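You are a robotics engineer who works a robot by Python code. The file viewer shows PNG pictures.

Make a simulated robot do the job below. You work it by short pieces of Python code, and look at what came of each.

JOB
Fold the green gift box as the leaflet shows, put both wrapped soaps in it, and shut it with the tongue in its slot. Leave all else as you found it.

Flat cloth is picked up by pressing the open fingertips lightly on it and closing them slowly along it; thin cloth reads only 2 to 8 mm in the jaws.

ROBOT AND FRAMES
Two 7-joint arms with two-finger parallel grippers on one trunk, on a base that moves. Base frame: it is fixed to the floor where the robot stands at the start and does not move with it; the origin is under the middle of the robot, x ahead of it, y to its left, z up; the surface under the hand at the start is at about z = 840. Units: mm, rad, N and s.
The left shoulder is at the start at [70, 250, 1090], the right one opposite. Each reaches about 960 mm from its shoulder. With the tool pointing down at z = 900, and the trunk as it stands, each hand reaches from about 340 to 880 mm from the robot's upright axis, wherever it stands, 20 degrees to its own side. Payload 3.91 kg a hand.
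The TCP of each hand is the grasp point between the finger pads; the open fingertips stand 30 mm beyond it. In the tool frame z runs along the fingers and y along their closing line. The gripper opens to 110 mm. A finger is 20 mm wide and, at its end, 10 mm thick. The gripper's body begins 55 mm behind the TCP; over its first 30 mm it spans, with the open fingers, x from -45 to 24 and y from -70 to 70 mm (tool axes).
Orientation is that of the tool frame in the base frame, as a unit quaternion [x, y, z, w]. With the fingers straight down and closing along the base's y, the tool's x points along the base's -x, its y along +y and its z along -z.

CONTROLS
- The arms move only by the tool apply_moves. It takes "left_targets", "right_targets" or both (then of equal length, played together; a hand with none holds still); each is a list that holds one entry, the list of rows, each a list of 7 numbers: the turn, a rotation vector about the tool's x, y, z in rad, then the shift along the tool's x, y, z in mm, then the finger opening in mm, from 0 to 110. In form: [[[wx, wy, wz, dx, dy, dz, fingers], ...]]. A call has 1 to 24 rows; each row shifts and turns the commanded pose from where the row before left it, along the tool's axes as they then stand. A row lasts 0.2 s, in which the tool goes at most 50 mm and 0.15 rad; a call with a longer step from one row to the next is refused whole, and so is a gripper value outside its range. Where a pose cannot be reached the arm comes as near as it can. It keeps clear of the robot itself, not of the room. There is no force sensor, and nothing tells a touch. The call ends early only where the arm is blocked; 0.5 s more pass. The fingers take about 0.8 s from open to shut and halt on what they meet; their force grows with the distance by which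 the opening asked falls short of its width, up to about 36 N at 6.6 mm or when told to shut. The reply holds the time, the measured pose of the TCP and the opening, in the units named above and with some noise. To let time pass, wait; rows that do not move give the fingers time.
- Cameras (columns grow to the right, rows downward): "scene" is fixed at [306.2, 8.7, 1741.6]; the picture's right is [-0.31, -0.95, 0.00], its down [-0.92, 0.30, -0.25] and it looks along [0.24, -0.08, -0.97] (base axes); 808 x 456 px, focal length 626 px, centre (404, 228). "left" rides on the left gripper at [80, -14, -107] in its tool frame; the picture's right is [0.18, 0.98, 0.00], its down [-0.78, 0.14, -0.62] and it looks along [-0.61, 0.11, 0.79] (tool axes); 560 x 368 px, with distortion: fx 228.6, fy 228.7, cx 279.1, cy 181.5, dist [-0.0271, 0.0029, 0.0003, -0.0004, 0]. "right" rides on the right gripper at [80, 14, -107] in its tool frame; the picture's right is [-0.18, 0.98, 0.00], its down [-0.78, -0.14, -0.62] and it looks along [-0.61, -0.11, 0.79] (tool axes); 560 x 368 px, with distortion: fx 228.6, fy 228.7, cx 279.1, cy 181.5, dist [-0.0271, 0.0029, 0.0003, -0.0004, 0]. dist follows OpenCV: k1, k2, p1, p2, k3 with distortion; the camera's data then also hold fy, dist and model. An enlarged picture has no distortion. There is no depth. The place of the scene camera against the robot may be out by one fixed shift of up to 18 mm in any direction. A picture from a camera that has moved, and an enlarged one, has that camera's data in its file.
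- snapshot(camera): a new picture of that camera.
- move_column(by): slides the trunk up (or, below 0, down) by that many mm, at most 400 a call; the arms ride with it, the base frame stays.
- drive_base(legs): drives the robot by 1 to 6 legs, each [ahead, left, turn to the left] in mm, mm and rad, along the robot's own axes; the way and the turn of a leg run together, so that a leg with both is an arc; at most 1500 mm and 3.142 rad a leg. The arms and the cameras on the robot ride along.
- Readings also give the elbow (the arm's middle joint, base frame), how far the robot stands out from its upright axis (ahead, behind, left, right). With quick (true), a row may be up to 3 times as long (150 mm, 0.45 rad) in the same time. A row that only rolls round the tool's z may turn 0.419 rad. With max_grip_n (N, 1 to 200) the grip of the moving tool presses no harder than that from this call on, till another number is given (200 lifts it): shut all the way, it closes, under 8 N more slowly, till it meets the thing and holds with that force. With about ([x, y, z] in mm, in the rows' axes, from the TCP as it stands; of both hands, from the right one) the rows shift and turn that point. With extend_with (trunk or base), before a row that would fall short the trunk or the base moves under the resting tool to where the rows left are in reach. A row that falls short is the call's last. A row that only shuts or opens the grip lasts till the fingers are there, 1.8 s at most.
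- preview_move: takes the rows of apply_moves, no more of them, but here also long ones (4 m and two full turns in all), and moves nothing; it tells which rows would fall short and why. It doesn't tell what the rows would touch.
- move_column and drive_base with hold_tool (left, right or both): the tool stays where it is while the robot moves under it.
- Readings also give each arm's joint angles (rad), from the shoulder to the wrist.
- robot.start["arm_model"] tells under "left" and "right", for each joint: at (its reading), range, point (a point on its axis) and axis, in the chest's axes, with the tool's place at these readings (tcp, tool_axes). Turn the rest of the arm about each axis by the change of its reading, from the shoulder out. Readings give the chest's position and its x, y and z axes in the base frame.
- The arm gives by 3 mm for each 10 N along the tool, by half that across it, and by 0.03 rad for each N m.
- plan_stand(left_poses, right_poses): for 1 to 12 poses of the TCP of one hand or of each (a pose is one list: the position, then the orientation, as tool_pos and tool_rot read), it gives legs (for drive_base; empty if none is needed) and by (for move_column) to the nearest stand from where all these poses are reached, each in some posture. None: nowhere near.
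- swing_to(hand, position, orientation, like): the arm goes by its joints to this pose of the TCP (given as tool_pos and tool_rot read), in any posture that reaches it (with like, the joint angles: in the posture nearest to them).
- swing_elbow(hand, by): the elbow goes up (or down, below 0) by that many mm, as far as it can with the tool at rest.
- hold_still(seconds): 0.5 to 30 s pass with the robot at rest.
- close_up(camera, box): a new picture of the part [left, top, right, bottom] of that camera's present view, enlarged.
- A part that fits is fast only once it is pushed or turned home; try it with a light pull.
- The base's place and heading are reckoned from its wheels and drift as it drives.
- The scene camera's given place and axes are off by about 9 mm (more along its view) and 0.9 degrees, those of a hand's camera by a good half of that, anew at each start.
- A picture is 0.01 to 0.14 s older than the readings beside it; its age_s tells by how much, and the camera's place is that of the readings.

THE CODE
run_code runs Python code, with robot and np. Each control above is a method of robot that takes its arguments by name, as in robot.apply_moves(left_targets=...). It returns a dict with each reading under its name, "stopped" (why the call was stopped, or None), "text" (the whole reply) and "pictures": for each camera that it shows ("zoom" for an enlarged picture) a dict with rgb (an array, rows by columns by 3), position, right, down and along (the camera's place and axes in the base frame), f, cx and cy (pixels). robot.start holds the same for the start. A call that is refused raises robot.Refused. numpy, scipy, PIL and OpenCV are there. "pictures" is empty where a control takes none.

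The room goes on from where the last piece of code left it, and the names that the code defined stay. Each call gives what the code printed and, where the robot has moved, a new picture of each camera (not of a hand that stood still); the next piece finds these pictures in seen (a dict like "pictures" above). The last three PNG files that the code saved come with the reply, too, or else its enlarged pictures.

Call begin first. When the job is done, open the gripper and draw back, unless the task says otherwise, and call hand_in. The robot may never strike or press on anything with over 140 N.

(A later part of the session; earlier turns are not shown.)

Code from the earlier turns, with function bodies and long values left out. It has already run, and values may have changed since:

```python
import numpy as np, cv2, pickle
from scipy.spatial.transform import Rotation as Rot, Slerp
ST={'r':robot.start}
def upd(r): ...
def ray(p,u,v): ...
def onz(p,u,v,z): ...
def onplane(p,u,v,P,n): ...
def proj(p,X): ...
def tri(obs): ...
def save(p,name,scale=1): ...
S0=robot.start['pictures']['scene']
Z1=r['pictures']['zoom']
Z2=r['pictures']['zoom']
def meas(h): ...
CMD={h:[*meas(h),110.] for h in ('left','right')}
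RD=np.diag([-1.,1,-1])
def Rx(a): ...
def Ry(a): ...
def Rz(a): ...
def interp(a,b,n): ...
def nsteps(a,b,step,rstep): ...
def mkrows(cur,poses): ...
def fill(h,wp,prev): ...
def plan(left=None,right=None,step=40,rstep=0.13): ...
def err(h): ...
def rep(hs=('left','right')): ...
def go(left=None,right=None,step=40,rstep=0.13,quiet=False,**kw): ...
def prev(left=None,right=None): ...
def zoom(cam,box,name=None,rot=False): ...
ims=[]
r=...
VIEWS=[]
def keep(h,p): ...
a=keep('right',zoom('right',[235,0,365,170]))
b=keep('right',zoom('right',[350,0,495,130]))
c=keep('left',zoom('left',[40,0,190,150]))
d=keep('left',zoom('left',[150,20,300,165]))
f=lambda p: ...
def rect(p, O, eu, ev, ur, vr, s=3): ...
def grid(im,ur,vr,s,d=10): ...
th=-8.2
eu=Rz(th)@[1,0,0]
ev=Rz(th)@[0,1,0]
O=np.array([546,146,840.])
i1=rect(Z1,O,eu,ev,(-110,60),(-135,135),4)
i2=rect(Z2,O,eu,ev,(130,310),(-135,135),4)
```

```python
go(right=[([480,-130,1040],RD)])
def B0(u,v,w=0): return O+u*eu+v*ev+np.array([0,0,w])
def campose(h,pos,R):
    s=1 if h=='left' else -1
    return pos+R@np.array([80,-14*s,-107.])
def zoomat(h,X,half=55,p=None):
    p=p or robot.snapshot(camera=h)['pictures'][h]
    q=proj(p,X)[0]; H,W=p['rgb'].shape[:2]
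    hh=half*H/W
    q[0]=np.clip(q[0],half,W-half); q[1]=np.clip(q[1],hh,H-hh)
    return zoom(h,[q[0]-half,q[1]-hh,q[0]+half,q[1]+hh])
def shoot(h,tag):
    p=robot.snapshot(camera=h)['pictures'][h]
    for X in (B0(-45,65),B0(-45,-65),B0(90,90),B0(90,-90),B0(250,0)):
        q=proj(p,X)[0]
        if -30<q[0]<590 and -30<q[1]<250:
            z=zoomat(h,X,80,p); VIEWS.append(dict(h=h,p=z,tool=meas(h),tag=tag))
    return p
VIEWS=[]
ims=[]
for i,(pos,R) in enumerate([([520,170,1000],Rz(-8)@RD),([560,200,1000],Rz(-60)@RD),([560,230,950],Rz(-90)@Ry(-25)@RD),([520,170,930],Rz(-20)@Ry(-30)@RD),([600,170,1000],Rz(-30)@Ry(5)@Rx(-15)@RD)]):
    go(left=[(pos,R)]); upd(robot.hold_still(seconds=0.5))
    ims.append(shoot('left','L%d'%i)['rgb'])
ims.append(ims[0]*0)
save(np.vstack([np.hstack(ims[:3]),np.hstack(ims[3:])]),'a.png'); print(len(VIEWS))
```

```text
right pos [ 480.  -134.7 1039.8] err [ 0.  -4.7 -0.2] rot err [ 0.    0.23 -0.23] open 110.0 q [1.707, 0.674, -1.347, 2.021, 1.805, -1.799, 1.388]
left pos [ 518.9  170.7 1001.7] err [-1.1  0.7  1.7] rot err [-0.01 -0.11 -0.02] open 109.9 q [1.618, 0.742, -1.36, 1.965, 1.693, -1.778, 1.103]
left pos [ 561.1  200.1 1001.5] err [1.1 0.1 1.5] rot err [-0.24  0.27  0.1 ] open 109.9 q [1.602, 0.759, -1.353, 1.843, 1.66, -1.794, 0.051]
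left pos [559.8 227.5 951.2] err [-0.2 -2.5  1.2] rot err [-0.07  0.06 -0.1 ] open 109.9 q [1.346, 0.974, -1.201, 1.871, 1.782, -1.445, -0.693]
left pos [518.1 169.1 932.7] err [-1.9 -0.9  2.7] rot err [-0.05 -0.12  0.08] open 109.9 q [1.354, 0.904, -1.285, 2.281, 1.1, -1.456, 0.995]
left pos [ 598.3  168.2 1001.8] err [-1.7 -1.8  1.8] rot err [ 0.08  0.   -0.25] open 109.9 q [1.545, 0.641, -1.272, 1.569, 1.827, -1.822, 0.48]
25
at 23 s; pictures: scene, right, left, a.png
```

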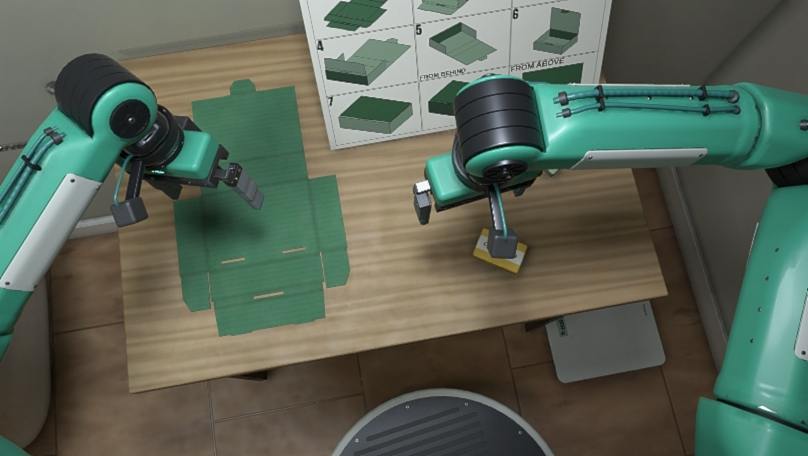

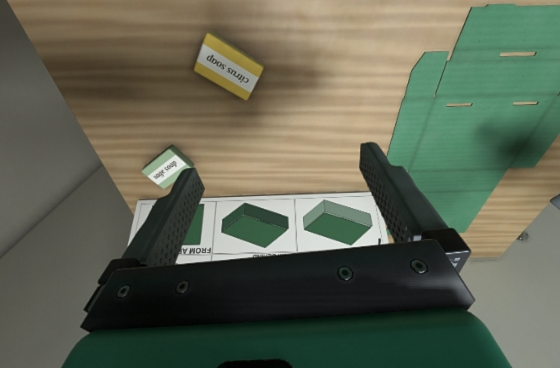

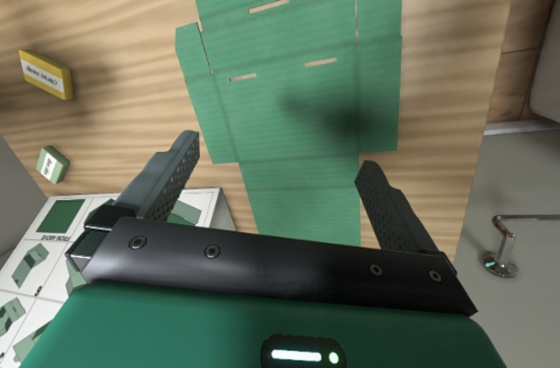

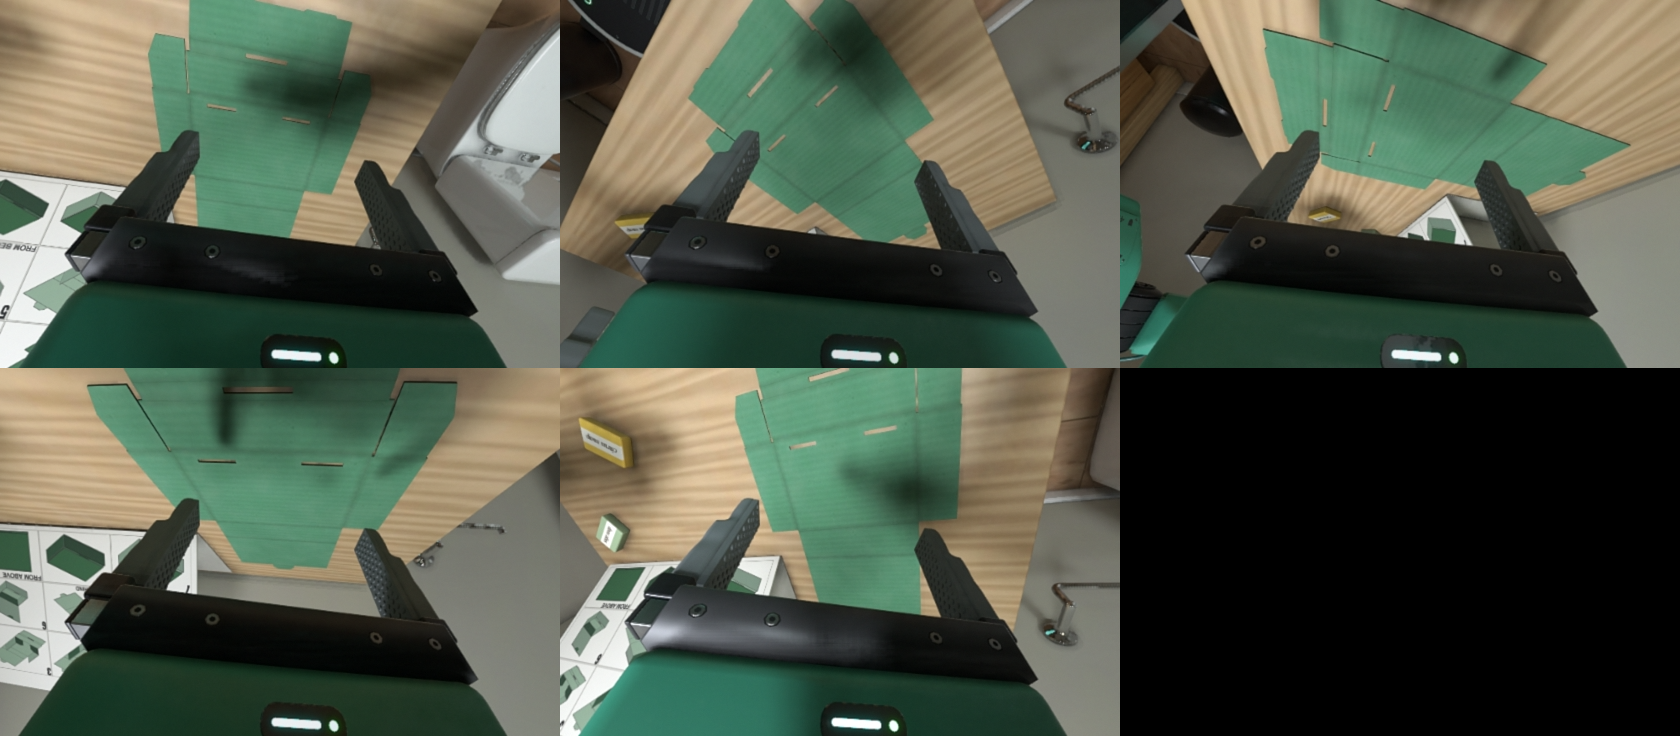

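```python
go(left=[([520,400,1050],RD)])
for b in ([165,230,360,345],[165,150,360,265],[165,70,360,185]):
    VIEWS.append(dict(h='scene',p=zoom('scene',b),tool=None,tag='S'))
ims=[]
for i,(pos,R) in enumerate([([520,130,1000],Rz(-8)@RD),([540,100,1000],Rz(45)@RD),([530,60,950],Rz(75)@Ry(-25)@RD),([520,130,930],Rz(5)@Ry(-30)@RD),([570,130,1000],Rz(15)@Ry(5)@Rx(15)@RD)]):
    go(right=[(pos,R)]); upd(robot.hold_still(seconds=0.5))
    ims.append(shoot('right','R%d'%i)['rgb'])
ims.append(ims[0]*0)
save(np.vstack([np.hstack(ims[:3]),np.hstack(ims[3:])]),'a.png'); print(len(VIEWS))
pickle.dump(VIEWS,open('views.pkl','wb'))
```

```text
left pos [ 519.5  398.6 1051. ] err [-0.5 -1.4  1. ] rot err [-0.   -0.11  0.11] open 109.9 q [1.679, 1.176, -1.3, 1.861, 1.719, -1.909, 0.717]
right pos [519.  128.1 999.1] err [-1.  -1.9 -0.9] rot err [-0.34  0.02 -0.02] open 110.0 q [1.737, 0.024, -1.511, 1.499, 1.731, -1.648, 1.627]
right pos [ 539.8   98.5 1000.8] err [-0.2 -1.5  0.8] rot err [-0.04  0.11  0.18] open 110.0 q [1.703, 0.089, -1.473, 1.511, 1.695, -1.686, 0.648]
right pos [528.2  58.2 950.1] err [-1.8 -1.8  0.1] rot err [-0.14 -0.02  0.18] open 110.0 q [1.508, 0.387, -1.414, 1.864, 1.48, -1.286, 0.162]
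right pos [518.2 128.1 931.9] err [-1.8 -1.9  1.9] rot err [ 0.01 -0.16 -0.14] open 110.0 q [1.525, 0.045, -1.513, 1.812, 1.009, -1.681, 1.634]
right pos [571.5 129.  999.8] err [ 1.5 -1.  -0.2] rot err [0.05 0.1  0.29] open 110.0 q [1.484, 0.037, -1.208, 1.346, 1.611, -1.716, 1.058]
52
at 38 s; pictures: scene, right, left, a.png
```

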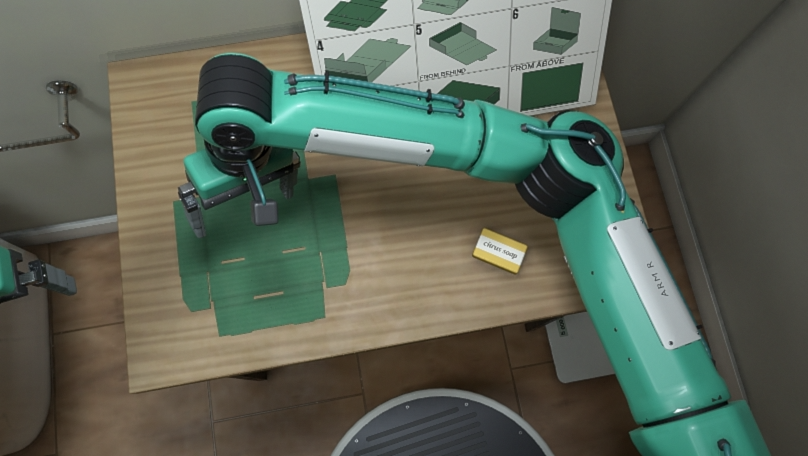

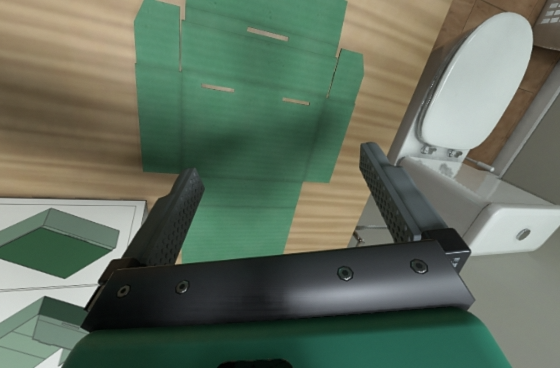

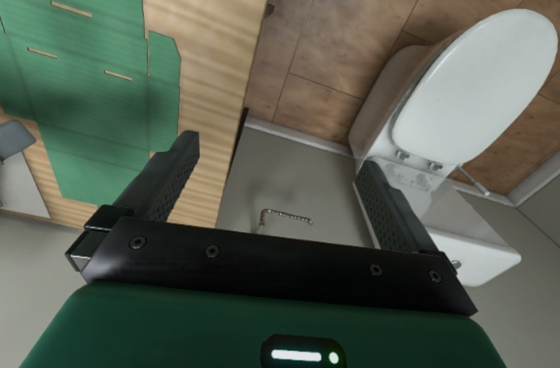

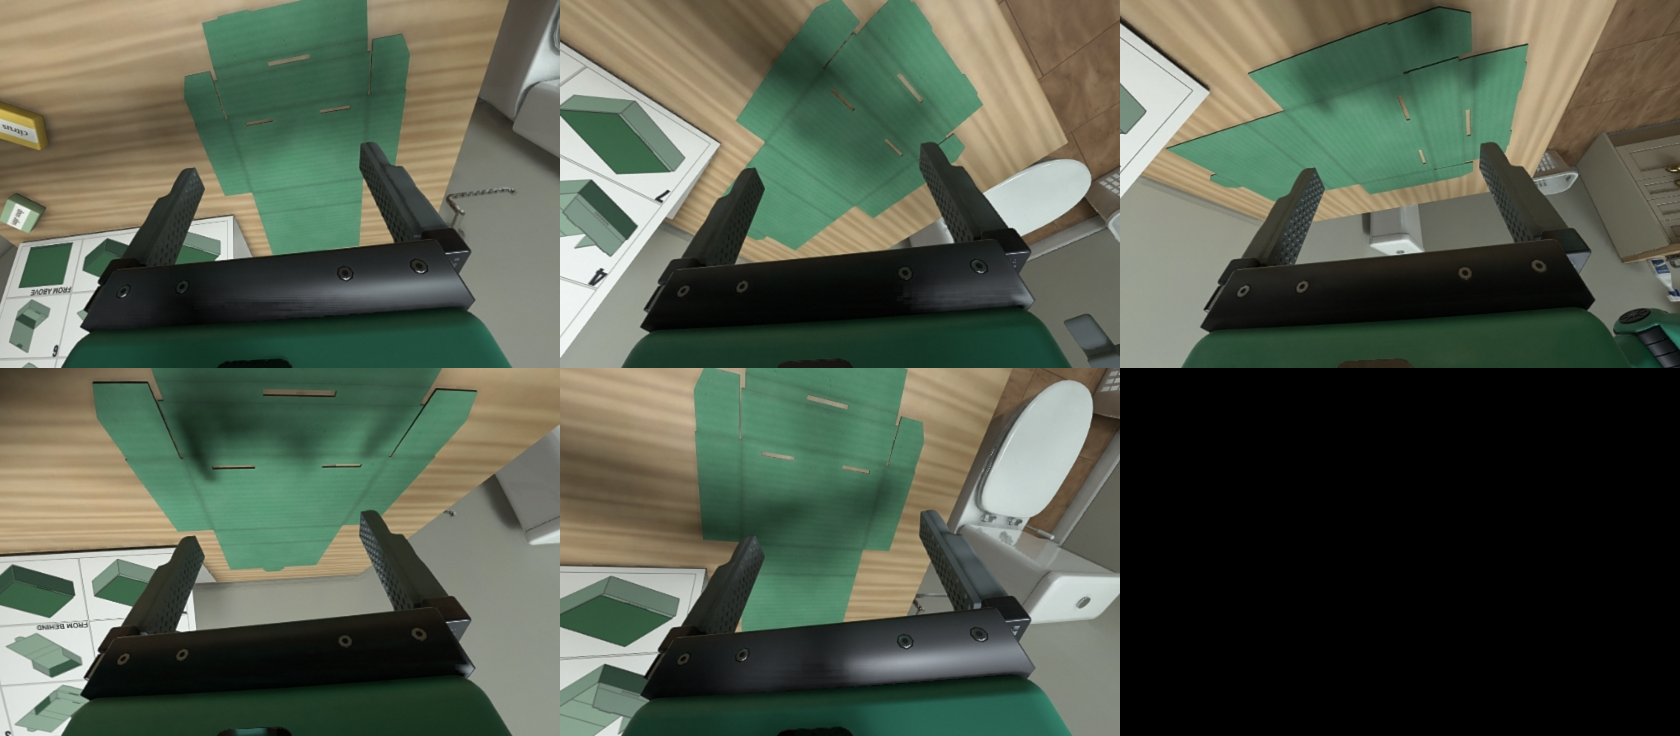

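```python
for V in VIEWS[:6]:
    p=V['p']; print(V['tag'],p['position'],p['along'],p['f'],p['cx'],p['cy'],list(p.keys()), V['tool'][1].T@(p['position']-V['tool'][0]))
from scipy.optimize import least_squares
from scipy.ndimage import map_coordinates, gaussian_filter
DIM=dict(D=120.,Wb=81.,Hs=42.,us0=0.5,us1=120.,e0=2.5,e1=41.,e2=30.5,ec=34.,Le=54.,Hf=43.5,Wf=82.5,Wt=12.,Wi=79.5,Wi2=76.5,Hi=40.5,Ht=2.,tb0=30.,tb1=59.,
 s0=8.5,s1=12.5,t0=28.,t1=62.,q0=4.,q1=8.,qw=21.7,Hb=43.,Wl=81.5,Ll=113.,Lt=24.,Wg=20.,Wg2=12.,gc=11.5)
ANG0=dict(sl=0.,sr=0.,el=0.,er=0.,f=0.,t=0.,i=0.,b=0.,l=0.,g=0.)
def T4(R=np.eye(3),t=(0,0,0)):
    T=np.eye(4);T[:3,:3]=R;T[:3,3]=t;return T
def hinge(P,ax,a):
    R=Rot.from_rotvec(np.array(ax,float)*np.radians(a)).as_matrix(); P=np.array(P,float); return T4(R,P-R@P)
def panelT(d,a,hz=0.):
    T={'base':np.eye(4)}
    T['sl']=hinge((0,d['Wb'],hz),(1,0,0),a['sl']); T['sr']=hinge((0,-d['Wb'],hz),(-1,0,0),a['sr'])
    T['el']=T['sl']@hinge((d['us0'],0,hz),(0,1,0),a['el']); T['er']=T['sr']@hinge((d['us0'],0,hz),(0,1,0),a['er'])
    T['f']=hinge((0,0,hz),(0,1,0),a['f']); T['t']=T['f']@hinge((-d['Hf'],0,hz),(0,1,0),a['t']); T['i']=T['t']@hinge((-d['Hf']-d['Wt'],0,hz),(0,1,0),a['i'])
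    T['b']=hinge((d['D'],0,hz),(0,-1,0),a['b']); T['l']=T['b']@hinge((d['D']+d['Hb'],0,hz),(0,-1,0),a['l']); T['g']=T['l']@hinge((d['D']+d['Hb']+d['Ll'],0,hz),(0,-1,0),a['g'])
    return T
def edges(d):
    # (panel, p0, p1, class)
    E=[];W=d['Wb']
    for s,n in ((1,'l'),(-1,'r')):
        o=W+d['Hs']
        E+=[('s'+n,(d['us0'],s*o),(d['us1'],s*o),0),('s'+n,(d['us1'],s*o),(d['us1'],s*(W+2)),0)]
        E+=[('e'+n,(0,s*(W+d['e1'])),(-d['ec'],s*(W+d['e1'])),0),('e'+n,(-d['ec'],s*(W+d['e1'])),(-d['Le'],s*(W+d['e2'])),0),('e'+n,(-d['Le'],s*(W+d['e2'])),(-d['Le'],s*(W+d['e0'])),0),('e'+n,(-d['Le'],s*(W+d['e0'])),(-d['Hf']-1,s*(W+d['e0'])),1)]
        a=-d['Hf'];b=a-d['Wt'];c=b-d['Hi']
        E+=[('t',(a,s*d['Wi']),(b,s*d['Wi']),1),('i',(b,s*d['Wi']),(c,s*d['Wi2']),0),('i',(c,s*d['Wi2']),(c,s*(d['tb1']+3)),0),('i',(c-d['Ht'],s*d['tb1']),(c-d['Ht'],s*d['tb0']),0),('i',(c,s*(d['tb0']-3)),(c,0),0)]
        E+=[('base',(d['s0'],s*d['t0']),(d['s0'],s*d['t1']),1),('base',(d['s1'],s*d['t0']),(d['s1'],s*d['t1']),1),('base',(d['s0'],s*d['t0']),(d['s1'],s*d['t0']),1),('base',(d['s0'],s*d['t1']),(d['s1'],s*d['t1']),1)]
        E+=[('t',(a-d['q0'],0),(a-d['q0'],s*d['qw']),1),('t',(a-d['q1'],0),(a-d['q1'],s*d['qw']),1),('t',(a-d['q0'],s*d['qw']),(a-d['q1'],s*d['qw']),1)]
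        a=d['D'];b=a+d['Hb'];c=b+d['Ll']
        E+=[('b',(a+2,s*d['Wl']),(b,s*d['Wl']),0),('l',(b,s*d['Wl']),(c,s*d['Wl']),0),('l',(c,s*d['Wl']),(c,s*29),0)]
        E+=[('g',(c+1,s*d['Wg']),(c+d['gc'],s*d['Wg']),0),('g',(c+d['gc'],s*d['Wg']),(c+d['Lt'],s*d['Wg2']),0),('g',(c+d['Lt'],s*d['Wg2']),(c+d['Lt'],0),0)]
    return E
def polys(d):
    W=d['Wb'];P={}
    P['base']=[(0,W),(d['D'],W),(d['D'],-W),(0,-W)]
    for s,n in ((1,'l'),(-1,'r')):
        P['s'+n]=[(d['us0'],s*W),(d['us1'],s*W),(d['us1'],s*(W+d['Hs'])),(d['us0'],s*(W+d['Hs']))]
        P['e'+n]=[(d['us0'],s*(W+d['e0'])),(d['us0'],s*(W+d['e1'])),(-d['ec'],s*(W+d['e1'])),(-d['Le'],s*(W+d['e2'])),(-d['Le'],s*(W+d['e0']))]
    sym=lambda L:[(u,v) for u,v in L]+[(u,-v) for u,v in L[::-1]]
    a=-d['Hf'];b=a-d['Wt'];c=b-d['Hi']
    P['f']=sym([(0,d['Wf']),(a,d['Wf'])]);P['t']=sym([(a,d['Wi']),(b,d['Wi'])])
    P['i']=sym([(b,d['Wi']),(c,d['Wi2']),(c,d['tb1']+2),(c-d['Ht'],d['tb1']),(c-d['Ht'],d['tb0']),(c,d['tb0']-2)])
    a=d['D'];b=a+d['Hb'];c=b+d['Ll']
    P['b']=sym([(a,d['Wl']),(b,d['Wl'])]);P['l']=sym([(b,d['Wl']),(c,d['Wl'])])
    P['g']=sym([(c,d['Wg']),(c+d['gc'],d['Wg']),(c+d['Lt'],d['Wg2'])])
    return P
from matplotlib.path import Path as MPath
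```

```text
L0 [ 435.7  167.4 1109.2] [ 0.62  0.02 -0.79] 783.9 136.4 508.1 ['position', 'right', 'down', 'along', 'f', 'cx', 'cy', 'age_s', 'rgb'] [  81.53  -14.74 -107.86]
L0 [ 435.7  167.4 1109.2] [ 0.62  0.02 -0.79] 772.9 540.1 580.7 ['position', 'right', 'down', 'along', 'f', 'cx', 'cy', 'age_s', 'rgb'] [  81.53  -14.74 -107.86]
L0 [ 435.7  167.4 1109.2] [ 0.62  0.02 -0.79] 789.6 171.8 179.3 ['position', 'right', 'down', 'along', 'f', 'cx', 'cy', 'age_s', 'rgb'] [  81.53  -14.74 -107.86]
L0 [ 435.7  167.4 1109.2] [ 0.62  0.02 -0.79] 786.3 601.6 244.3 ['position', 'right', 'down', 'along', 'f', 'cx', 'cy', 'age_s', 'rgb'] [  81.53  -14.74 -107.86]
L0 [ 435.7  167.4 1109.2] [ 0.62  0.02 -0.79] 791.2 413.9 -25.6 ['position', 'right', 'down', 'along', 'f', 'cx', 'cy', 'age_s', 'rgb'] [  81.53  -14.74 -107.86]
L1 [ 504.7  260.1 1111.5] [ 0.4  -0.47 -0.79] 775.9 356.4 629.3 ['position', 'right', 'down', 'along', 'f', 'cx', 'cy', 'age_s', 'rgb'] [  80.87  -18.69 -109.57]
Traceback (most recent call last):
  File "code11", line 49, in <module>
    from matplotlib.path import Path as MPath
ModuleNotFoundError: No module named 'matplotlib'
at 38 s; pictures: none, as the robot has not moved
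```

```python
seen_t=set()
for V in VIEWS:
    if V['h']=='scene' or V['tag'] in seen_t: continue
    seen_t.add(V['tag']); p=V['p']; R=V['tool'][1]
    print(V['tag'],V['tool'][0], R.T@(p['position']-V['tool'][0]), np.round(R.T@p['along'],4)*100, np.round(R.T@p['right'],4)*100)
for i in range(4):
    r=upd(robot.hold_still(seconds=0.5)); p=robot.snapshot(camera='right')
    print(r['right_tool_pos'],r['right_tool_rot'],p['pictures']['right']['position'],p['pictures']['right']['along']*100, r['robot x, y, heading'], r['chest position'], list(p.keys()))
print(CMD['right'][0])
```

```text
L0 [ 518.7  170.6 1001.5] [  81.53  -14.74 -107.86] [-60.47  10.89  78.89] [18.02 98.36  0.24]
L1 [ 560.8  199.7 1001.5] [  80.87  -18.69 -109.57] [-60.82  11.01  78.61] [17.71 98.41 -0.08]
L2 [559.9 227.9 951.2] [  80.65  -17.77 -108.14] [-60.35  11.1   78.96] [18.01 98.37 -0.05]
L3 [518.2 169.1 932.5] [  80.28  -15.83 -108.87] [-60.54  10.72  78.87] [17.75 98.41  0.24]
L4 [ 598.6  168.  1001.5] [  81.78  -13.67 -108.96] [-60.49  10.95  78.87] [17.84 98.4   0.04]
R0 [519.1 127.7 999.1] [  79.84   14.61 -108.74] [-60.56 -11.05  78.81] [-17.73  98.42   0.18]
R1 [ 539.9   98.4 1000.8] [  81.24   12.41 -107.4 ] [-60.32 -11.06  78.99] [-17.95  98.39   0.07]
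R2 [529.9  58.8 951.6] [  80.63   15.15 -106.37] [-60.63 -11.09  78.75] [-17.81  98.4    0.14]
R3 [517.9 127.9 931.8] [  80.79   14.33 -106.63] [-60.6  -10.79  78.81] [-17.73  98.41  -0.16]
R4 [571.5 129.1 999.8] [  82.12   15.19 -108.02] [-60.58 -10.72  78.84] [-17.89  98.39  -0.36]
[571.5, 129.1, 999.8] [-0.126, 0.982, 0.124, -0.061] [ 505.4   97.1 1114.9] [ 48.78  23.87 -83.97] [-4.5, 1.6, -0.002] [4.3, 3.0, 1097.1] ['stopped', 'text', 'taken', 'pictures']
[571.5, 129.1, 999.8] [-0.126, 0.982, 0.124, -0.061] [ 505.4   97.1 1114.9] [ 48.78  23.87 -83.97] [-4.5, 1.6, -0.002] [4.3, 2.9, 1097.1] ['stopped', 'text', 'taken', 'pictures']
[571.5, 129.1, 999.8] [-0.126, 0.982, 0.124, -0.061] [ 505.4   97.1 1114.9] [ 48.78  23.87 -83.97] [-4.5, 1.6, -0.002] [4.3, 2.9, 1097.1] ['stopped', 'text', 'taken', 'pictures']
[571.5, 129.1, 999.8] [-0.126, 0.982, 0.124, -0.061] [ 505.4   97.1 1114.9] [ 48.78  23.87 -83.97] [-4.5, 1.6, -0.002] [4.3, 2.9, 1097.1] ['stopped', 'text', 'taken', 'pictures']
[ 570.  130. 1000.]
at 40 s; pictures: scene
```

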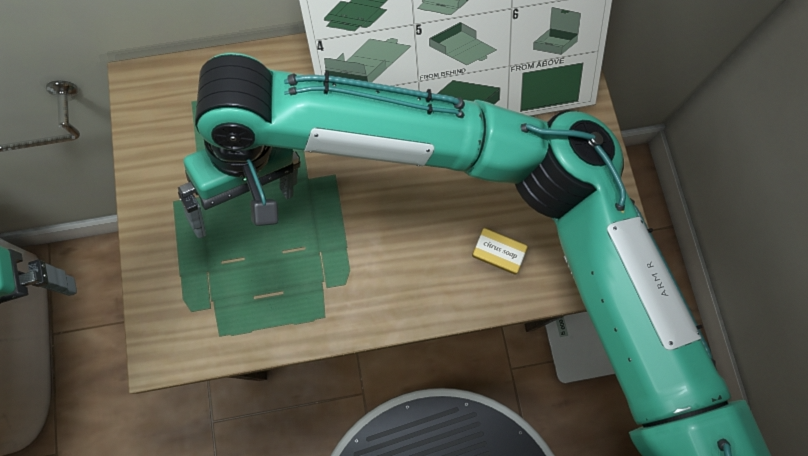

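```python
def nomcam(h):
    s=1 if h=='left' else -1
    al=np.array([-0.6054,0.1095*s,0.7884]); al/=np.linalg.norm(al)
    ri=np.array([0.178*s,0.984,0]); ri-=al*(ri@al); ri/=np.linalg.norm(ri)
    return T4(np.stack([ri,np.cross(al,ri),al],1),(80,-14*s,-107))
def camT(p):
    R=np.stack([p['right'],p['down'],p['along']],1); u,_,vt=np.linalg.svd(R); return T4(u@vt,p['position'])
def withT(p,T):
    q=dict(p); q['right'],q['down'],q['along'],q['position']=T[:3,0],T[:3,1],T[:3,2],T[:3,3]; return q
def dT(x): return T4(Rot.from_rotvec(np.radians(x[3:6])).as_matrix(),x[:3])
def green(p):
    if 'G' not in p:
        a=np.array(p['rgb'],float); p['G']=gaussian_filter(a[...,1]-a[...,0],0.7)
    return p['G']
def inside(PL,pt): return any(cv2.pointPolygonTest(np.array(v,np.float32),(float(pt[0]),float(pt[1])),False)>0 for v in PL.values())
def app(T,X): return X@T[:3,:3].T+T[:3,3]
def samples(d,ds=3.):
    E=edges(d);PL=polys(d);S=[]
    for k,(pn,a,b,c) in enumerate(E):
        a=np.array(a);b=np.array(b);L=np.linalg.norm(b-a);t=(b-a)/L;n=np.array([t[1],-t[0]]);m=(a+b)/2
        if pn=='base' or (pn=='t' and abs(m[1])<30):
            ctr=np.array([(d['s0']+d['s1'])/2,np.sign(m[1])*(d['t0']+d['t1'])/2]) if pn=='base' else np.array([-d['Hf']-(d['q0']+d['q1'])/2,0])
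            if n@(ctr-m)<0: n=-n
        elif cv2.pointPolygonTest(np.array(PL[pn],np.float32),tuple(map(float,m+0.5*n)),False)>0: n=-n
        N=max(1,int(L/ds))
        for i in range(N): S.append((k,(i+0.5)/N if N<3 else (i+1)/(N+1),n[0],n[1],c))
    return np.array(S)
def sworld(d,a,TB,S,nrm=0.):
    E=edges(d);T=panelT(d,a);k=S[:,0].astype(int)
    A=np.array([e[1] for e in E],float)[k];B=np.array([e[2] for e in E],float)[k]
    P=A+(B-A)*S[:,1:2]+nrm*S[:,2:4]; TT=np.array([TB@T[e[0]] for e in E])[k]
    return np.einsum('nij,nj->ni',TT[:,:3,:2],P)+TT[:,:3,3], np.einsum('nij,nj->ni',TT[:,:3,:2],B-A)
def detect(p,d,a,TB,S,rng,maxc):
    X,Dn=sworld(d,a,TB,S);Xo,_=sworld(d,a,TB,S,0.5)
    q=proj(p,X);tq=proj(p,X+Dn*0.01)-q;tq/=np.linalg.norm(tq,axis=1)[:,None];n=np.stack([tq[:,1],-tq[:,0]],1)
    n*=np.sign(np.sum(n*(proj(p,Xo)-q),1))[:,None]
    G=green(p);H,W=G.shape;out=[];ts=np.arange(-rng-4,rng+4.01,0.5)
    for i in range(len(S)):
        if S[i,4]>maxc or not(8<q[i,0]<W-8 and 8<q[i,1]<H-8): continue
        pts=q[i]+ts[:,None]*n[i]; g=map_coordinates(G,[pts[:,1],pts[:,0]],order=1,mode='nearest')
        c=np.where((g[:-1]>22)&(g[1:]<=22))[0]; c=c[(c>=8)&(c<len(g)-8)]
        if len(c)==0: continue
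        j=c[np.argmin(abs(ts[c]))]; gi=np.mean(g[j-8:j-4])
        if gi<28: continue
        thr=gi*0.55; jj=[m for m in range(j-5,j+5) if g[m]>thr>=g[m+1]]
        if not jj: continue
        m=jj[0]; t=ts[m]+0.5*(g[m]-thr)/(g[m]-g[m+1])
        out.append((i,*(q[i]+t*n[i]),*n[i]))
    return np.array(out).reshape(-1,5)
tags=sorted({V['tag'] for V in VIEWS if V['h']!='scene'})
dk=list(DIM);ak=list(ANG0)
def unpack(x):
    TB=T4(Rz(x[3])@Ry(x[4])@Rx(x[5]),x[:3]); cam={'left':x[6:12],'right':x[12:18],'scene':x[18:24]}
    d=dict(zip(dk,x[24:24+len(dk)]));j=24+len(dk);a=dict(zip(ak,x[j:j+10]));j+=10
    per={t:x[j+6*i:j+6*i+6] for i,t in enumerate(tags)};per['S']=np.zeros(6)
    return TB,cam,d,a,per
x0=np.array([546,147,841,-8.0,0,0]+[0]*18+[DIM[k] for k in dk]+[0]*10+[0]*6*len(tags),float)
sig=np.array([50,50,20,10,.2,.2]+[5,5,5,.6,.6,.6]*2+[12,12,15,1,1,1]+[2]*len(dk)+[5]*10+[.7,.7,.7,.12,.12,.12]*len(tags))
def vcam(V,cam,per): return withT(V['p'],camT(V['p'])@dT(per[V['tag']])@dT(cam[V['h']]))
x=x0.copy();S=samples(DIM,4.)
for V in VIEWS: green(V['p']); V['T']=camT(V['p'])
def vcam(V,cam,per): return withT(V['p'],V['T']@dT(per[V['tag']])@dT(cam[V['h']]))
import time;t0=time.time()
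for rng,maxc,fs,tight in ((35,0,5,1),(15,0,2,1),(6,1,1,0),(3,1,.5,0)):
    TB,cam,d,a,per=unpack(x)
    OB=[detect(vcam(V,cam,per),d,a,TB,S,rng,maxc) for V in VIEWS]
    sg=sig.copy()
    if tight: sg[24:24+len(dk)+10]*=0.1
    def res(x):
        TB,cam,d,a,per=unpack(x);X,_=sworld(d,a,TB,S);R=[]
        for V,o in zip(VIEWS,OB):
            if len(o): R.append(np.sum((proj(vcam(V,cam,per),X[o[:,0].astype(int)])-o[:,1:3])*o[:,3:5],1))
        R=np.concatenate(R); R=np.sign(R)*fs*np.sqrt(np.log1p((R/fs)**2))
        return np.concatenate([R/(fs*3),(x-x0)/sg])
    s=least_squares(res,x,max_nfev=8,x_scale=sg);x=s.x
    print(rng,sum(map(len,OB)),np.median(abs(s.fun[:-len(x)]))*fs*3,time.time()-t0)
TB,cam,d,a,per=unpack(x)
print(x[:6]);print(cam);print({k:round(v,2) for k,v in d.items()});print({k:round(v,2) for k,v in a.items()})
for t in tags: print(t,per[t])
```

```text
35 2545 0.7265766172010759 6.345607042312622
15 2679 0.3074963751389886 10.583943367004395
6 3589 0.10346318863094553 15.711921453475952
3 3600 0.08145020977499051 21.746397972106934
[526.74 146.09 842.28  -7.45  -0.01   0.04]
{'left': array([ 0.14, -4.03,  0.44,  0.07, -0.28, -0.46]), 'right': array([ 1.99, -9.68, -1.51,  0.12,  0.2 , -0.62]), 'scene': array([ -3.48,  19.32, -11.61,   0.26,   0.64,  -0.36])}
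{'D': np.float64(120.43), 'Wb': np.float64(81.47), 'Hs': np.float64(42.2), 'us0': np.float64(0.51), 'us1': np.float64(117.4), 'e0': np.float64(2.63), 'e1': np.float64(40.8), 'e2': np.float64(30.84), 'ec': np.float64(33.63), 'Le': np.float64(53.52), 'Hf': np.float64(43.25), 'Wf': np.float64(82.5), 'Wt': np.float64(12.2), 'Wi': np.float64(79.11), 'Wi2': np.float64(76.23), 'Hi': np.float64(40.36), 'Ht': np.float64(2.05), 'tb0': np.float64(30.0), 'tb1': np.float64(59.0), 's0': np.float64(8.94), 's1': np.float64(13.09), 't0': np.float64(27.91), 't1': np.float64(62.35), 'q0': np.float64(3.61), 'q1': np.float64(7.94), 'qw': np.float64(21.78), 'Hb': np.float64(43.44), 'Wl': np.float64(81.33), 'Ll': np.float64(113.44), 'Lt': np.float64(24.06), 'Wg': np.float64(19.78), 'Wg2': np.float64(11.89), 'gc': np.float64(12.25)}
{'sl': np.float64(-0.01), 'sr': np.float64(-0.03), 'el': np.float64(-0.07), 'er': np.float64(-0.06), 'f': np.float64(-0.19), 't': np.float64(0.41), 'i': np.float64(-0.14), 'b': np.float64(-0.13), 'l': np.float64(0.18), 'g': np.float64(0.02)}
L0 [-0.55  0.03 -0.54  0.01 -0.02 -0.  ]
L1 [ 1.05 -0.88  0.58  0.11  0.08 -0.04]
L2 [ 0.41  0.55 -0.49 -0.07 -0.05  0.02]
L3 [ 0.1  -0.34  0.29 -0.06  0.1   0.02]
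L4 [-1.    0.57  0.17  0.01 -0.12 -0.02]
R0 [-0.38 -0.87 -0.47  0.06  0.    0.02]
R1 [ 1.29 -0.1   0.07 -0.03  0.1   0.01]
R2 [-0.33  0.08 -0.02  0.02  0.06  0.01]
R3 [ 0.15  0.74 -0.06 -0.05 -0.08  0.03]
R4 [-0.69 -0.03  0.45 -0.   -0.07 -0.09]
at 40 s; pictures: none, as the robot has not moved
```

```python
DIM={k:float(v) for k,v in d.items()}; CAMC={k:v.copy() for k,v in cam.items()}; TB0=T4(Rz(x[3]),x[:3]); XFIT=x.copy()
def cal(h,p): return withT(p,camT(p)@dT(CAMC[h]))
def toolcam(h,p): return withT(p,nomcam(h)@dT(CAMC[h]))
def drawl(im,p,pts,col=(255,0,0),closed=False,sc=1):
    q=(proj(p,pts)+0.5)*sc-0.5
    if np.all(np.isfinite(q)) and np.abs(q).max()<2e4: cv2.polylines(im,[np.round(q*16).astype(np.int32)],closed,col,1,cv2.LINE_AA,4)
ims=[]
for h,bs in (('left',([130,115,240,190],[330,145,440,220])),('right',([130,150,240,225],[330,130,440,205]))):
    for b in bs:
        p=zoom(h,b);pc=toolcam(h,p);im=np.clip(p['rgb']*1.6,0,255).astype(np.uint8)
        for s in (1,-1):
            drawl(im,pc,[(10,55*s,30),(-10,55*s,30),(-10,65*s,30),(10,65*s,30)],closed=True)
            drawl(im,pc,[(10,55*s,30),(10,55*s,-30)]);drawl(im,pc,[(-10,55*s,30),(-10,55*s,-30)])
        ims.append(cv2.resize(im,(700,460)))
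save(np.vstack([np.hstack(ims[:2]),np.hstack(ims[2:])]),'a.png')
```

```text
at 40 s; pictures: a.png
```

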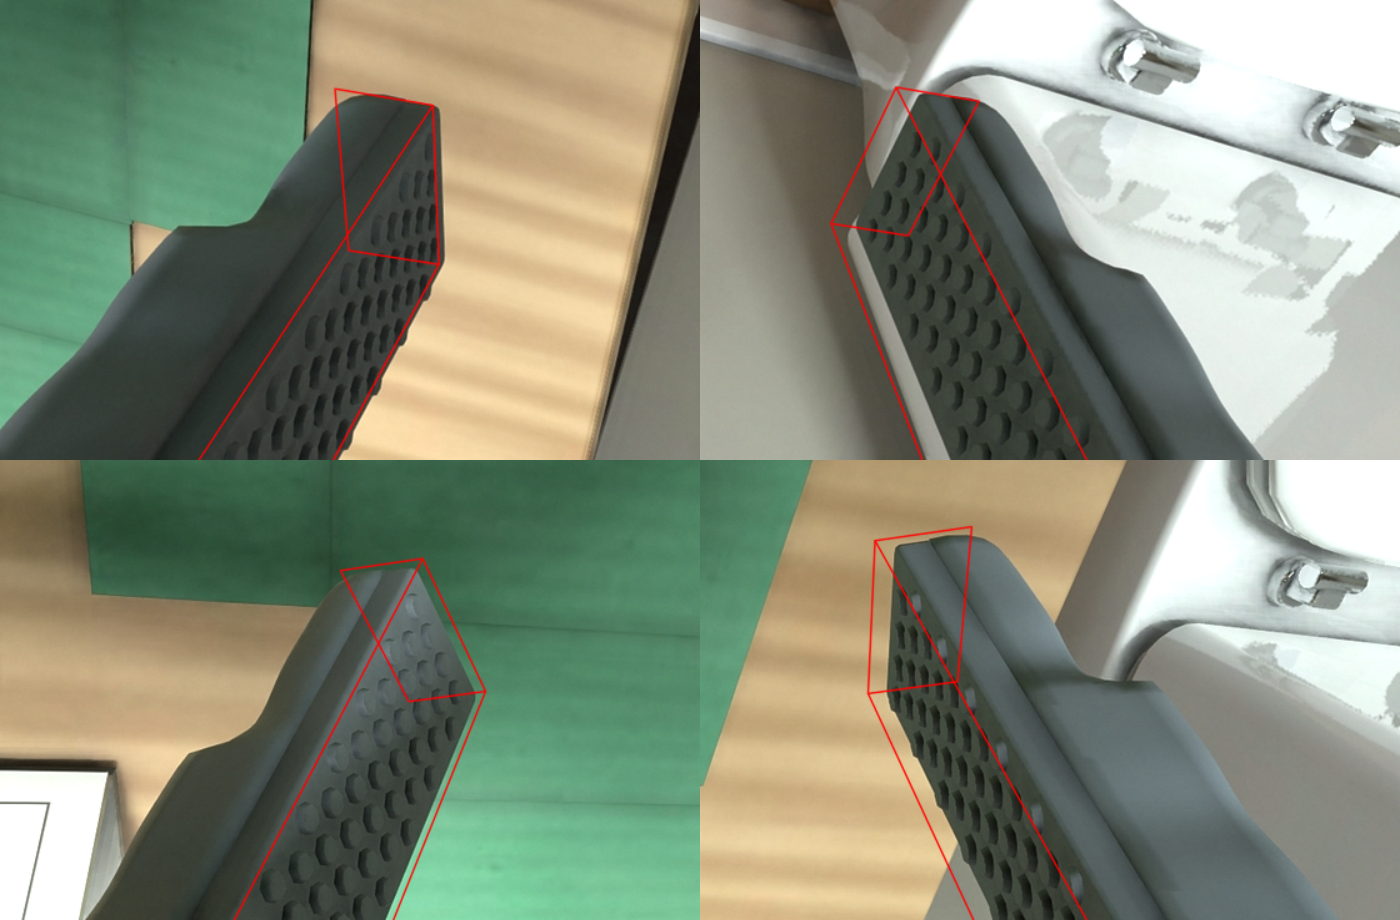

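```python
p=zoom('right',[330,130,500,290]);pc=toolcam('right',p)
im=rect(pc,(10,0,0),(0,0,1),(0,1,0),(-70,40),(40,100),7)
im=grid(np.clip(im*1.8,0,255).astype(np.uint8),(-70,40),(40,100),7)
SC=cal('scene',S0); TBi=np.linalg.inv(TB0)
for n,(u,v) in dict(tabFL=(130,392),tabBL=(108,61),tabFR=(666,295),tabB=(298,33),leafL=(332,150),leafR=(596,103),soap=(557,147),soap2=(500,250)).items():
    X=onz(SC,u,v,841); print(n,X,app(TBi,X))
a,_=tri([(SC,302,0),(cal('right',robot.snapshot(camera='right')['pictures']['right']),100,300)]) 
save(im,'a.png')
```

```text
tabFL [404.67 370.07 841.  ] [-150.09  206.25   -1.28]
tabBL [922.31 302.41 841.  ] [371.95 206.32  -1.28]
tabFR [ 302.72 -401.15  841.  ] [-151.13 -571.68   -1.28]
tabB [881.05  -1.32 841.  ] [ 370.44 -100.19   -1.28]
leafL [667.81   2.24 841.  ] [ 158.54 -124.33   -1.28]
leafR [ 619.23 -419.9   841.  ] [ 165.14 -549.21   -1.28]
soap [ 567.79 -333.13  841.  ] [ 102.87 -469.85   -1.28]
soap2 [ 439.79 -191.96  841.  ] [ -42.35 -346.47   -1.28]
at 40 s; pictures: a.png
```

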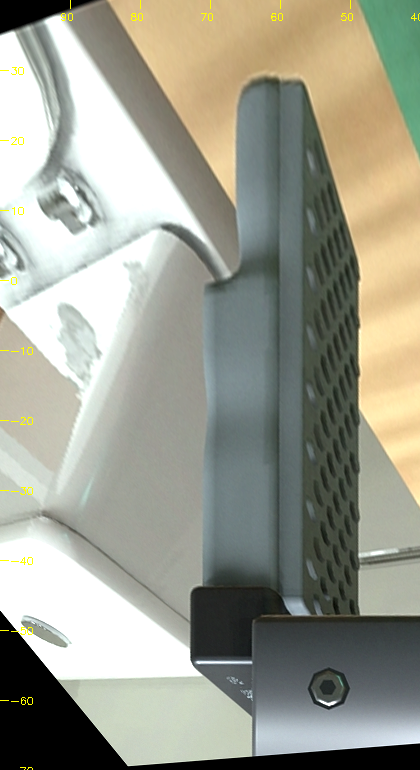

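```python
TB=TB0.copy()
def BP(u,v,w=0,T=None): return app(TB if T is None else T,np.array([u,v,w],float))
def BR(R,T=None): return (TB if T is None else T)[:3,:3]@R
def tip(P,R,off=(0,0,30)): return np.array(P,float)-R@np.array(off,float)   # TCP so that the tool point 'off' is at P
def snap(h): return robot.snapshot(camera=h)['pictures'][h]
def camtool(h,p=None):
    p=p or snap(h); return camT(p)@np.linalg.inv(nomcam(h))
def crep(h):
    T=camtool(h); e=T[:3,3]-CMD[h][0]; w=np.degrees(Rot.from_matrix(T[:3,:3]@CMD[h][1].T).as_rotvec()); m=err(h)
    print(h,'cmd',CMD[h][0],'cam-err',e,w,'read-err',m[0],m[1],'open',ST['r'][h+'_opening']); return T
go(right=[([470,-100,1000],BR(RD),0)])
R=BR(RD)
go(left=[(tip(BP(40,165,100),R),R,0),(tip(BP(40,165,10),R),R,0)]);crep('left')
for w in (6,4,3,2,1,0,-1,-2,-3,-4):
    go(left=[(tip(BP(40,165,w),R),R,0)],quiet=True); print(w,end=' '); T=crep('left')
```

```text
right pos [ 470.7 -103.1 1000. ] err [ 0.7 -3.1  0. ] rot err [ 0.34 -0.02  0.23] open 0.3 q [1.655, 0.613, -1.382, 2.054, 1.74, -1.74, 1.588]
left pos [586.8 303.  884.5] err [-1.01 -1.5   2.22] rot err [-0.1   0.24 -0.11] open 0.0 q [1.436, 0.944, -1.431, 1.782, 1.501, -1.616, 0.698]
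left cmd [587.81 304.5  882.28] cam-err [-2.47 -2.27  4.26] [-0.04  0.11 -0.13] read-err [-1.01 -1.5   2.22] [-0.1   0.24 -0.11] open 0.0
6 left cmd [587.81 304.5  878.28] cam-err [-3.21  0.42  2.05] [-0.07  0.19 -0.18] read-err [-1.61 -0.7   0.12] [-0.1   0.24 -0.11] open 0.0
4 left cmd [587.81 304.5  876.28] cam-err [-2.97 -0.98  2.4 ] [-0.17  0.22 -0.19] read-err [-2.81 -0.    0.82] [-0.1   0.24 -0.11] open 0.0
3 left cmd [587.81 304.5  875.28] cam-err [-2.68 -1.    4.05] [-0.15  0.11 -0.08] read-err [-2.11 -0.6   2.12] [-0.1   0.24 -0.11] open 0.0
2 left cmd [587.81 304.5  874.28] cam-err [-2.2  -2.03  3.95] [-0.13  0.18 -0.06] read-err [-0.01 -0.9   0.42] [-0.1   0.24 -0.11] open 0.0
1 left cmd [587.81 304.5  873.28] cam-err [-2.6  -2.14  4.86] [-0.13  0.18 -0.07] read-err [-0.41 -1.    1.42] [-0.1   0.24 -0.11] open 0.0
0 left cmd [587.81 304.5  872.28] cam-err [-2.48 -1.26  2.69] [-0.14  0.22 -0.13] read-err [-0.91 -1.5  -0.38] [-0.1   0.24 -0.11] open 0.0
-1 left cmd [587.81 304.5  871.28] cam-err [-1.82 -0.51  3.32] [-0.09  0.14 -0.1 ] read-err [-0.01 -0.3   0.62] [-0.1   0.24 -0.11] open 0.0
-2 left cmd [587.81 304.5  870.28] cam-err [-3.36 -1.    2.81] [-0.16  0.21 -0.07] read-err [-1.21 -0.   -0.08] [-0.1   0.24 -0.11] open 0.0
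-3 left cmd [587.81 304.5  869.28] cam-err [-2.79 -1.15  3.59] [-0.01  0.23 -0.16] read-err [ 0.39 -1.1   1.92] [-0.1   0.24 -0.11] open 0.0
-4 left cmd [587.81 304.5  868.28] cam-err [-3.48 -2.69  3.92] [-0.17  0.06 -0.12] read-err [-1.31 -1.4   1.52] [-0.11  0.12 -0.11] open 0.0
at 49 s; pictures: scene, right, left
```

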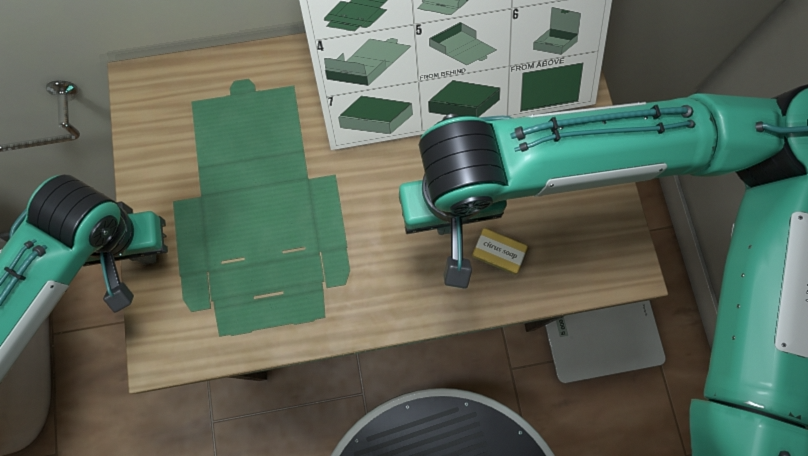

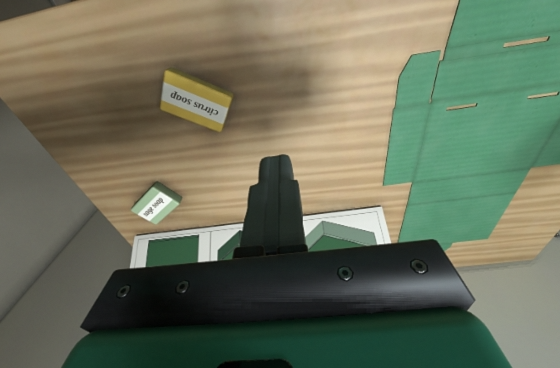

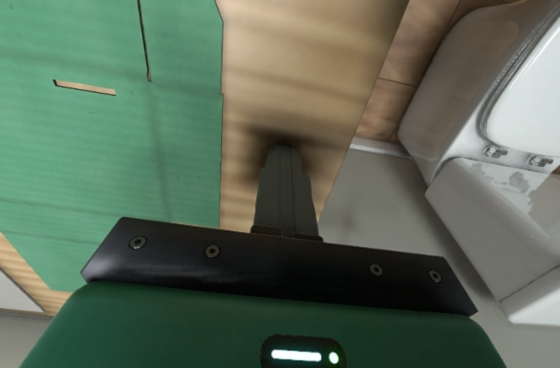

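```python
SS=samples(DIM,3.)
ANG=dict(ANG0)
def fitcam(h,pics,T=None,a=None,rngs=((20,0,3),(6,1,1),(2.5,1,.4)),panels=None):
    # pose of the camera against the known blank
    T=TB if T is None else T; a=a or ANG
    S=SS
    if panels: 
        E=edges(DIM); S=SS[[E[int(k)][0] in panels for k in SS[:,0]]]
    T0=camT(pics[0])@dT(CAMC[h]); y=np.zeros(6); X,_=sworld(DIM,a,T,S); sg=np.array([2,2,2,.3,.3,.3])
    for p in pics: green(p)
    for rng,maxc,fs in rngs:
        OB=[detect(withT(p,T0@dT(y)),DIM,a,T,S,rng,maxc) for p in pics]
        def res(y):
            R=np.concatenate([np.sum((proj(withT(p,T0@dT(y)),X[o[:,0].astype(int)])-o[:,1:3])*o[:,3:5],1) for p,o in zip(pics,OB) if len(o)])
            return np.concatenate([np.sign(R)*np.sqrt(np.log1p((R/fs)**2)),y/sg])
        s=least_squares(res,y,max_nfev=15);y=s.x
    return T0@dT(y),sum(map(len,OB)),np.median(abs(s.fun[:-6]))*fs
# mount: mean of the camera data against the tool readings
MOUNT={}
for h in ('left','right'):
    Ms=[np.linalg.inv(T4(V['tool'][1],V['tool'][0]))@V['T'] for V in VIEWS if V['h']==h]
    M=T4(Rot.from_matrix([m[:3,:3] for m in Ms]).mean().as_matrix(),np.mean([m[:3,3] for m in Ms],0)); print(h,M[:3,3]); MOUNT[h]=M@dT(CAMC[h])
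def vis(h,boxes,**kw):
    pics=[zoom(h,b) for b in boxes]; Tc,n,m=fitcam(h,pics,**kw); Tt=Tc@np.linalg.inv(MOUNT[h])
    return Tt,n,m
for w in (0,-2,-3,-4,-5,-6):
    go(left=[(tip(BP(40,165,w),R),R,0)],quiet=True)
    Tt,n,m=vis('left',[[30,0,260,150],[100,90,280,230]])
    print(w,app(np.linalg.inv(TB)@Tt,np.array([0,0,30.])),np.degrees(Rot.from_matrix(Tt[:3,:3]@R.T).as_rotvec()),n,round(m,2),err('left')[0])
go(left=[(tip(BP(40,165,10),R),R,0)],quiet=True)
save(np.zeros((8,8,3)),'a.png')
```

```text
left [  81.02  -16.14 -108.68]
right [  80.87   14.3  -107.41]
0 [ 39.55 166.44   0.54] [-0.14  0.07 -0.14] 101 0.09 [-0.51 -1.5   2.12]
-2 [ 39.25 165.25  -1.6 ] [-0.09  0.11 -0.14] 103 0.08 [-1.51 -2.2   0.22]
-3 [ 38.98 164.92  -3.05] [-0.16  0.06 -0.14] 105 0.09 [-1.51 -2.2   0.22]
-4 [ 38.94 164.96  -3.22] [-0.18  0.04 -0.13] 105 0.08 [-1.51 -2.2   1.02]
-5 [ 38.94 164.97  -3.19] [-0.12 -0.06 -0.13] 105 0.1 [-1.61 -2.2   2.02]
-6 [ 38.94 164.97  -3.19] [-0.09 -0.1  -0.12] 105 0.09 [-1.61 -2.2   3.02]
at 52 s; pictures: scene, left, a.png
```

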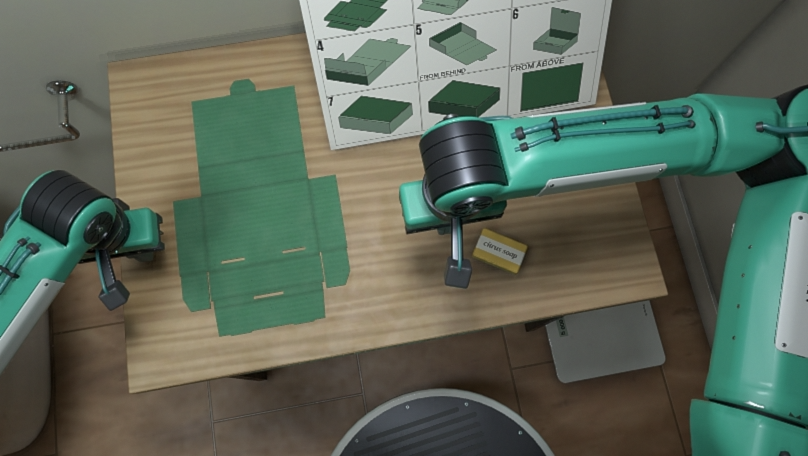

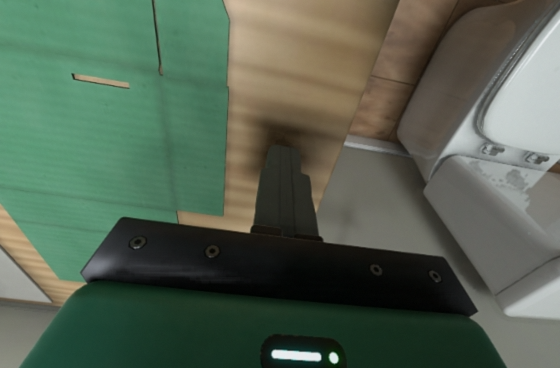

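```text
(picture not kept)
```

```python
RR=BR(Rz(90)@Ry(-28)@RD); offR=(10,0,30)
go(right=[(tip(BP(55,-35,70),RR,offR),RR,50),(tip(BP(55,-35,6),RR,offR),RR,50)])
for w in (2,0,-1,-2,-3,-4):
    go(right=[(tip(BP(55,-35,w),RR,offR),RR,50)],quiet=True)
    Tt,n,m=vis('right',[[60,0,280,150],[280,0,500,150],[170,90,400,240]])
    print(w,app(np.linalg.inv(TB)@Tt,np.array(offR,float)),np.degrees(Rot.from_matrix(Tt[:3,:3]@RR.T).as_rotvec()),n,round(m,2),err('right')[0])
save(np.zeros((8,8,3)),'a.png')
```

```text
right pos [576.   97.9 879.4] err [-0.05 -1.14 -0.06] rot err [-0.11  0.24 -0.17] open 49.4 q [1.367, 0.283, -1.41, 1.635, 1.438, -1.201, -0.119]
2 [ 54.62 -33.56   2.61] [-0.12  0.23 -0.17] 164 0.09 [ 1.45 -0.24  0.44]
0 [ 54.41 -33.07   0.28] [-0.13  0.24 -0.17] 148 0.08 [-0.15 -0.14  0.84]
-1 [ 54.04 -33.42  -0.33] [-0.11  0.22 -0.16] 149 0.08 [-1.25 -0.24  0.84]
-2 [ 54.1  -33.62  -0.44] [-0.03  0.11 -0.13] 163 0.1 [-1.95 -0.74  1.54]
-3 [ 54.11 -33.61  -0.53] [ 0.1   0.06 -0.1 ] 171 0.09 [-1.95 -0.94  2.44]
-4 [ 54.11 -33.64  -0.61] [ 0.23 -0.06 -0.12] 150 0.09 [-2.05 -1.14  3.34]
at 59 s; pictures: scene, right, a.png
```

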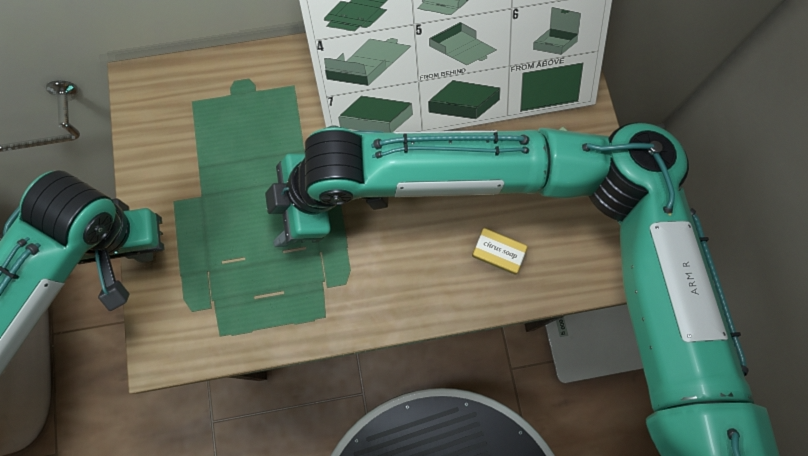

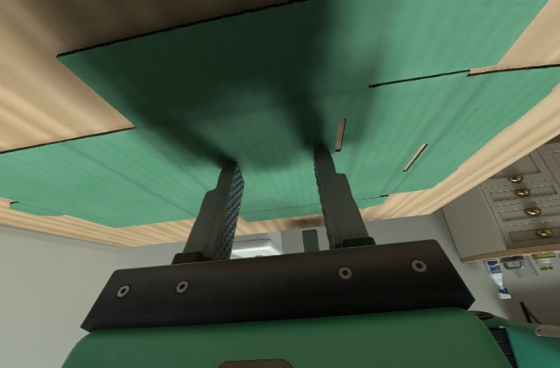

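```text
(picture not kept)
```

```python
RL=BR(Rx(-1.6)@RD)
def offL(g): return (0,g/2,30)
go(left=[(tip(BP(55,130,40),RL,offL(110))+ [0,55,0],RL,110),(tip(BP(55,128,20),RL,offL(110)),RL,110),(tip(BP(55,128,-3),RL,offL(110)),RL,110)],step=25)
Tt,n,m=vis('left',[[60,0,300,150],[250,0,470,150],[200,90,420,240]])
print(app(np.linalg.inv(TB)@Tt,np.array([[0,55,30.],[0,-55,30],[0,65,30]])),np.degrees(Rot.from_matrix(Tt[:3,:3]@RL.T).as_rotvec()),n,m)
def fing(im,h,p,g,col=(255,0,0)):
    pc=withT(p,MOUNT[h])
    for s in (1,-1):
        a=g/2*s;b=(g/2+10)*s
        drawl(im,pc,[(10,a,30),(-10,a,30),(-10,b,30),(10,b,30)],col,True)
        drawl(im,pc,[(10,a,30),(10,a,-30)],col);drawl(im,pc,[(-10,a,30),(-10,a,-30)],col)
ims=[]
for b in ([130,115,240,190],[320,140,420,210]):
    p=zoom('left',b);im=np.clip(p['rgb']*1.6,0,255).astype(np.uint8);fing(im,'left',p,110);ims.append(cv2.resize(im,(700,460)))
save(np.hstack(ims),'a.png')
```

```text
left pos [589.5 210.3 872.2] err [-1.36 -1.89  1.39] rot err [ 0.23  0.11 -0.23] open 109.9 q [1.412, 0.766, -1.426, 1.773, 1.48, -1.606, 0.864]
[[ 54.73 127.89  -2.44]
 [ 54.34  17.92   0.3 ]
 [ 54.77 137.88  -2.69]] [ 0.18  0.05 -0.21] 87 0.16002856392091203
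at 60 s; pictures: scene, left, a.png
```

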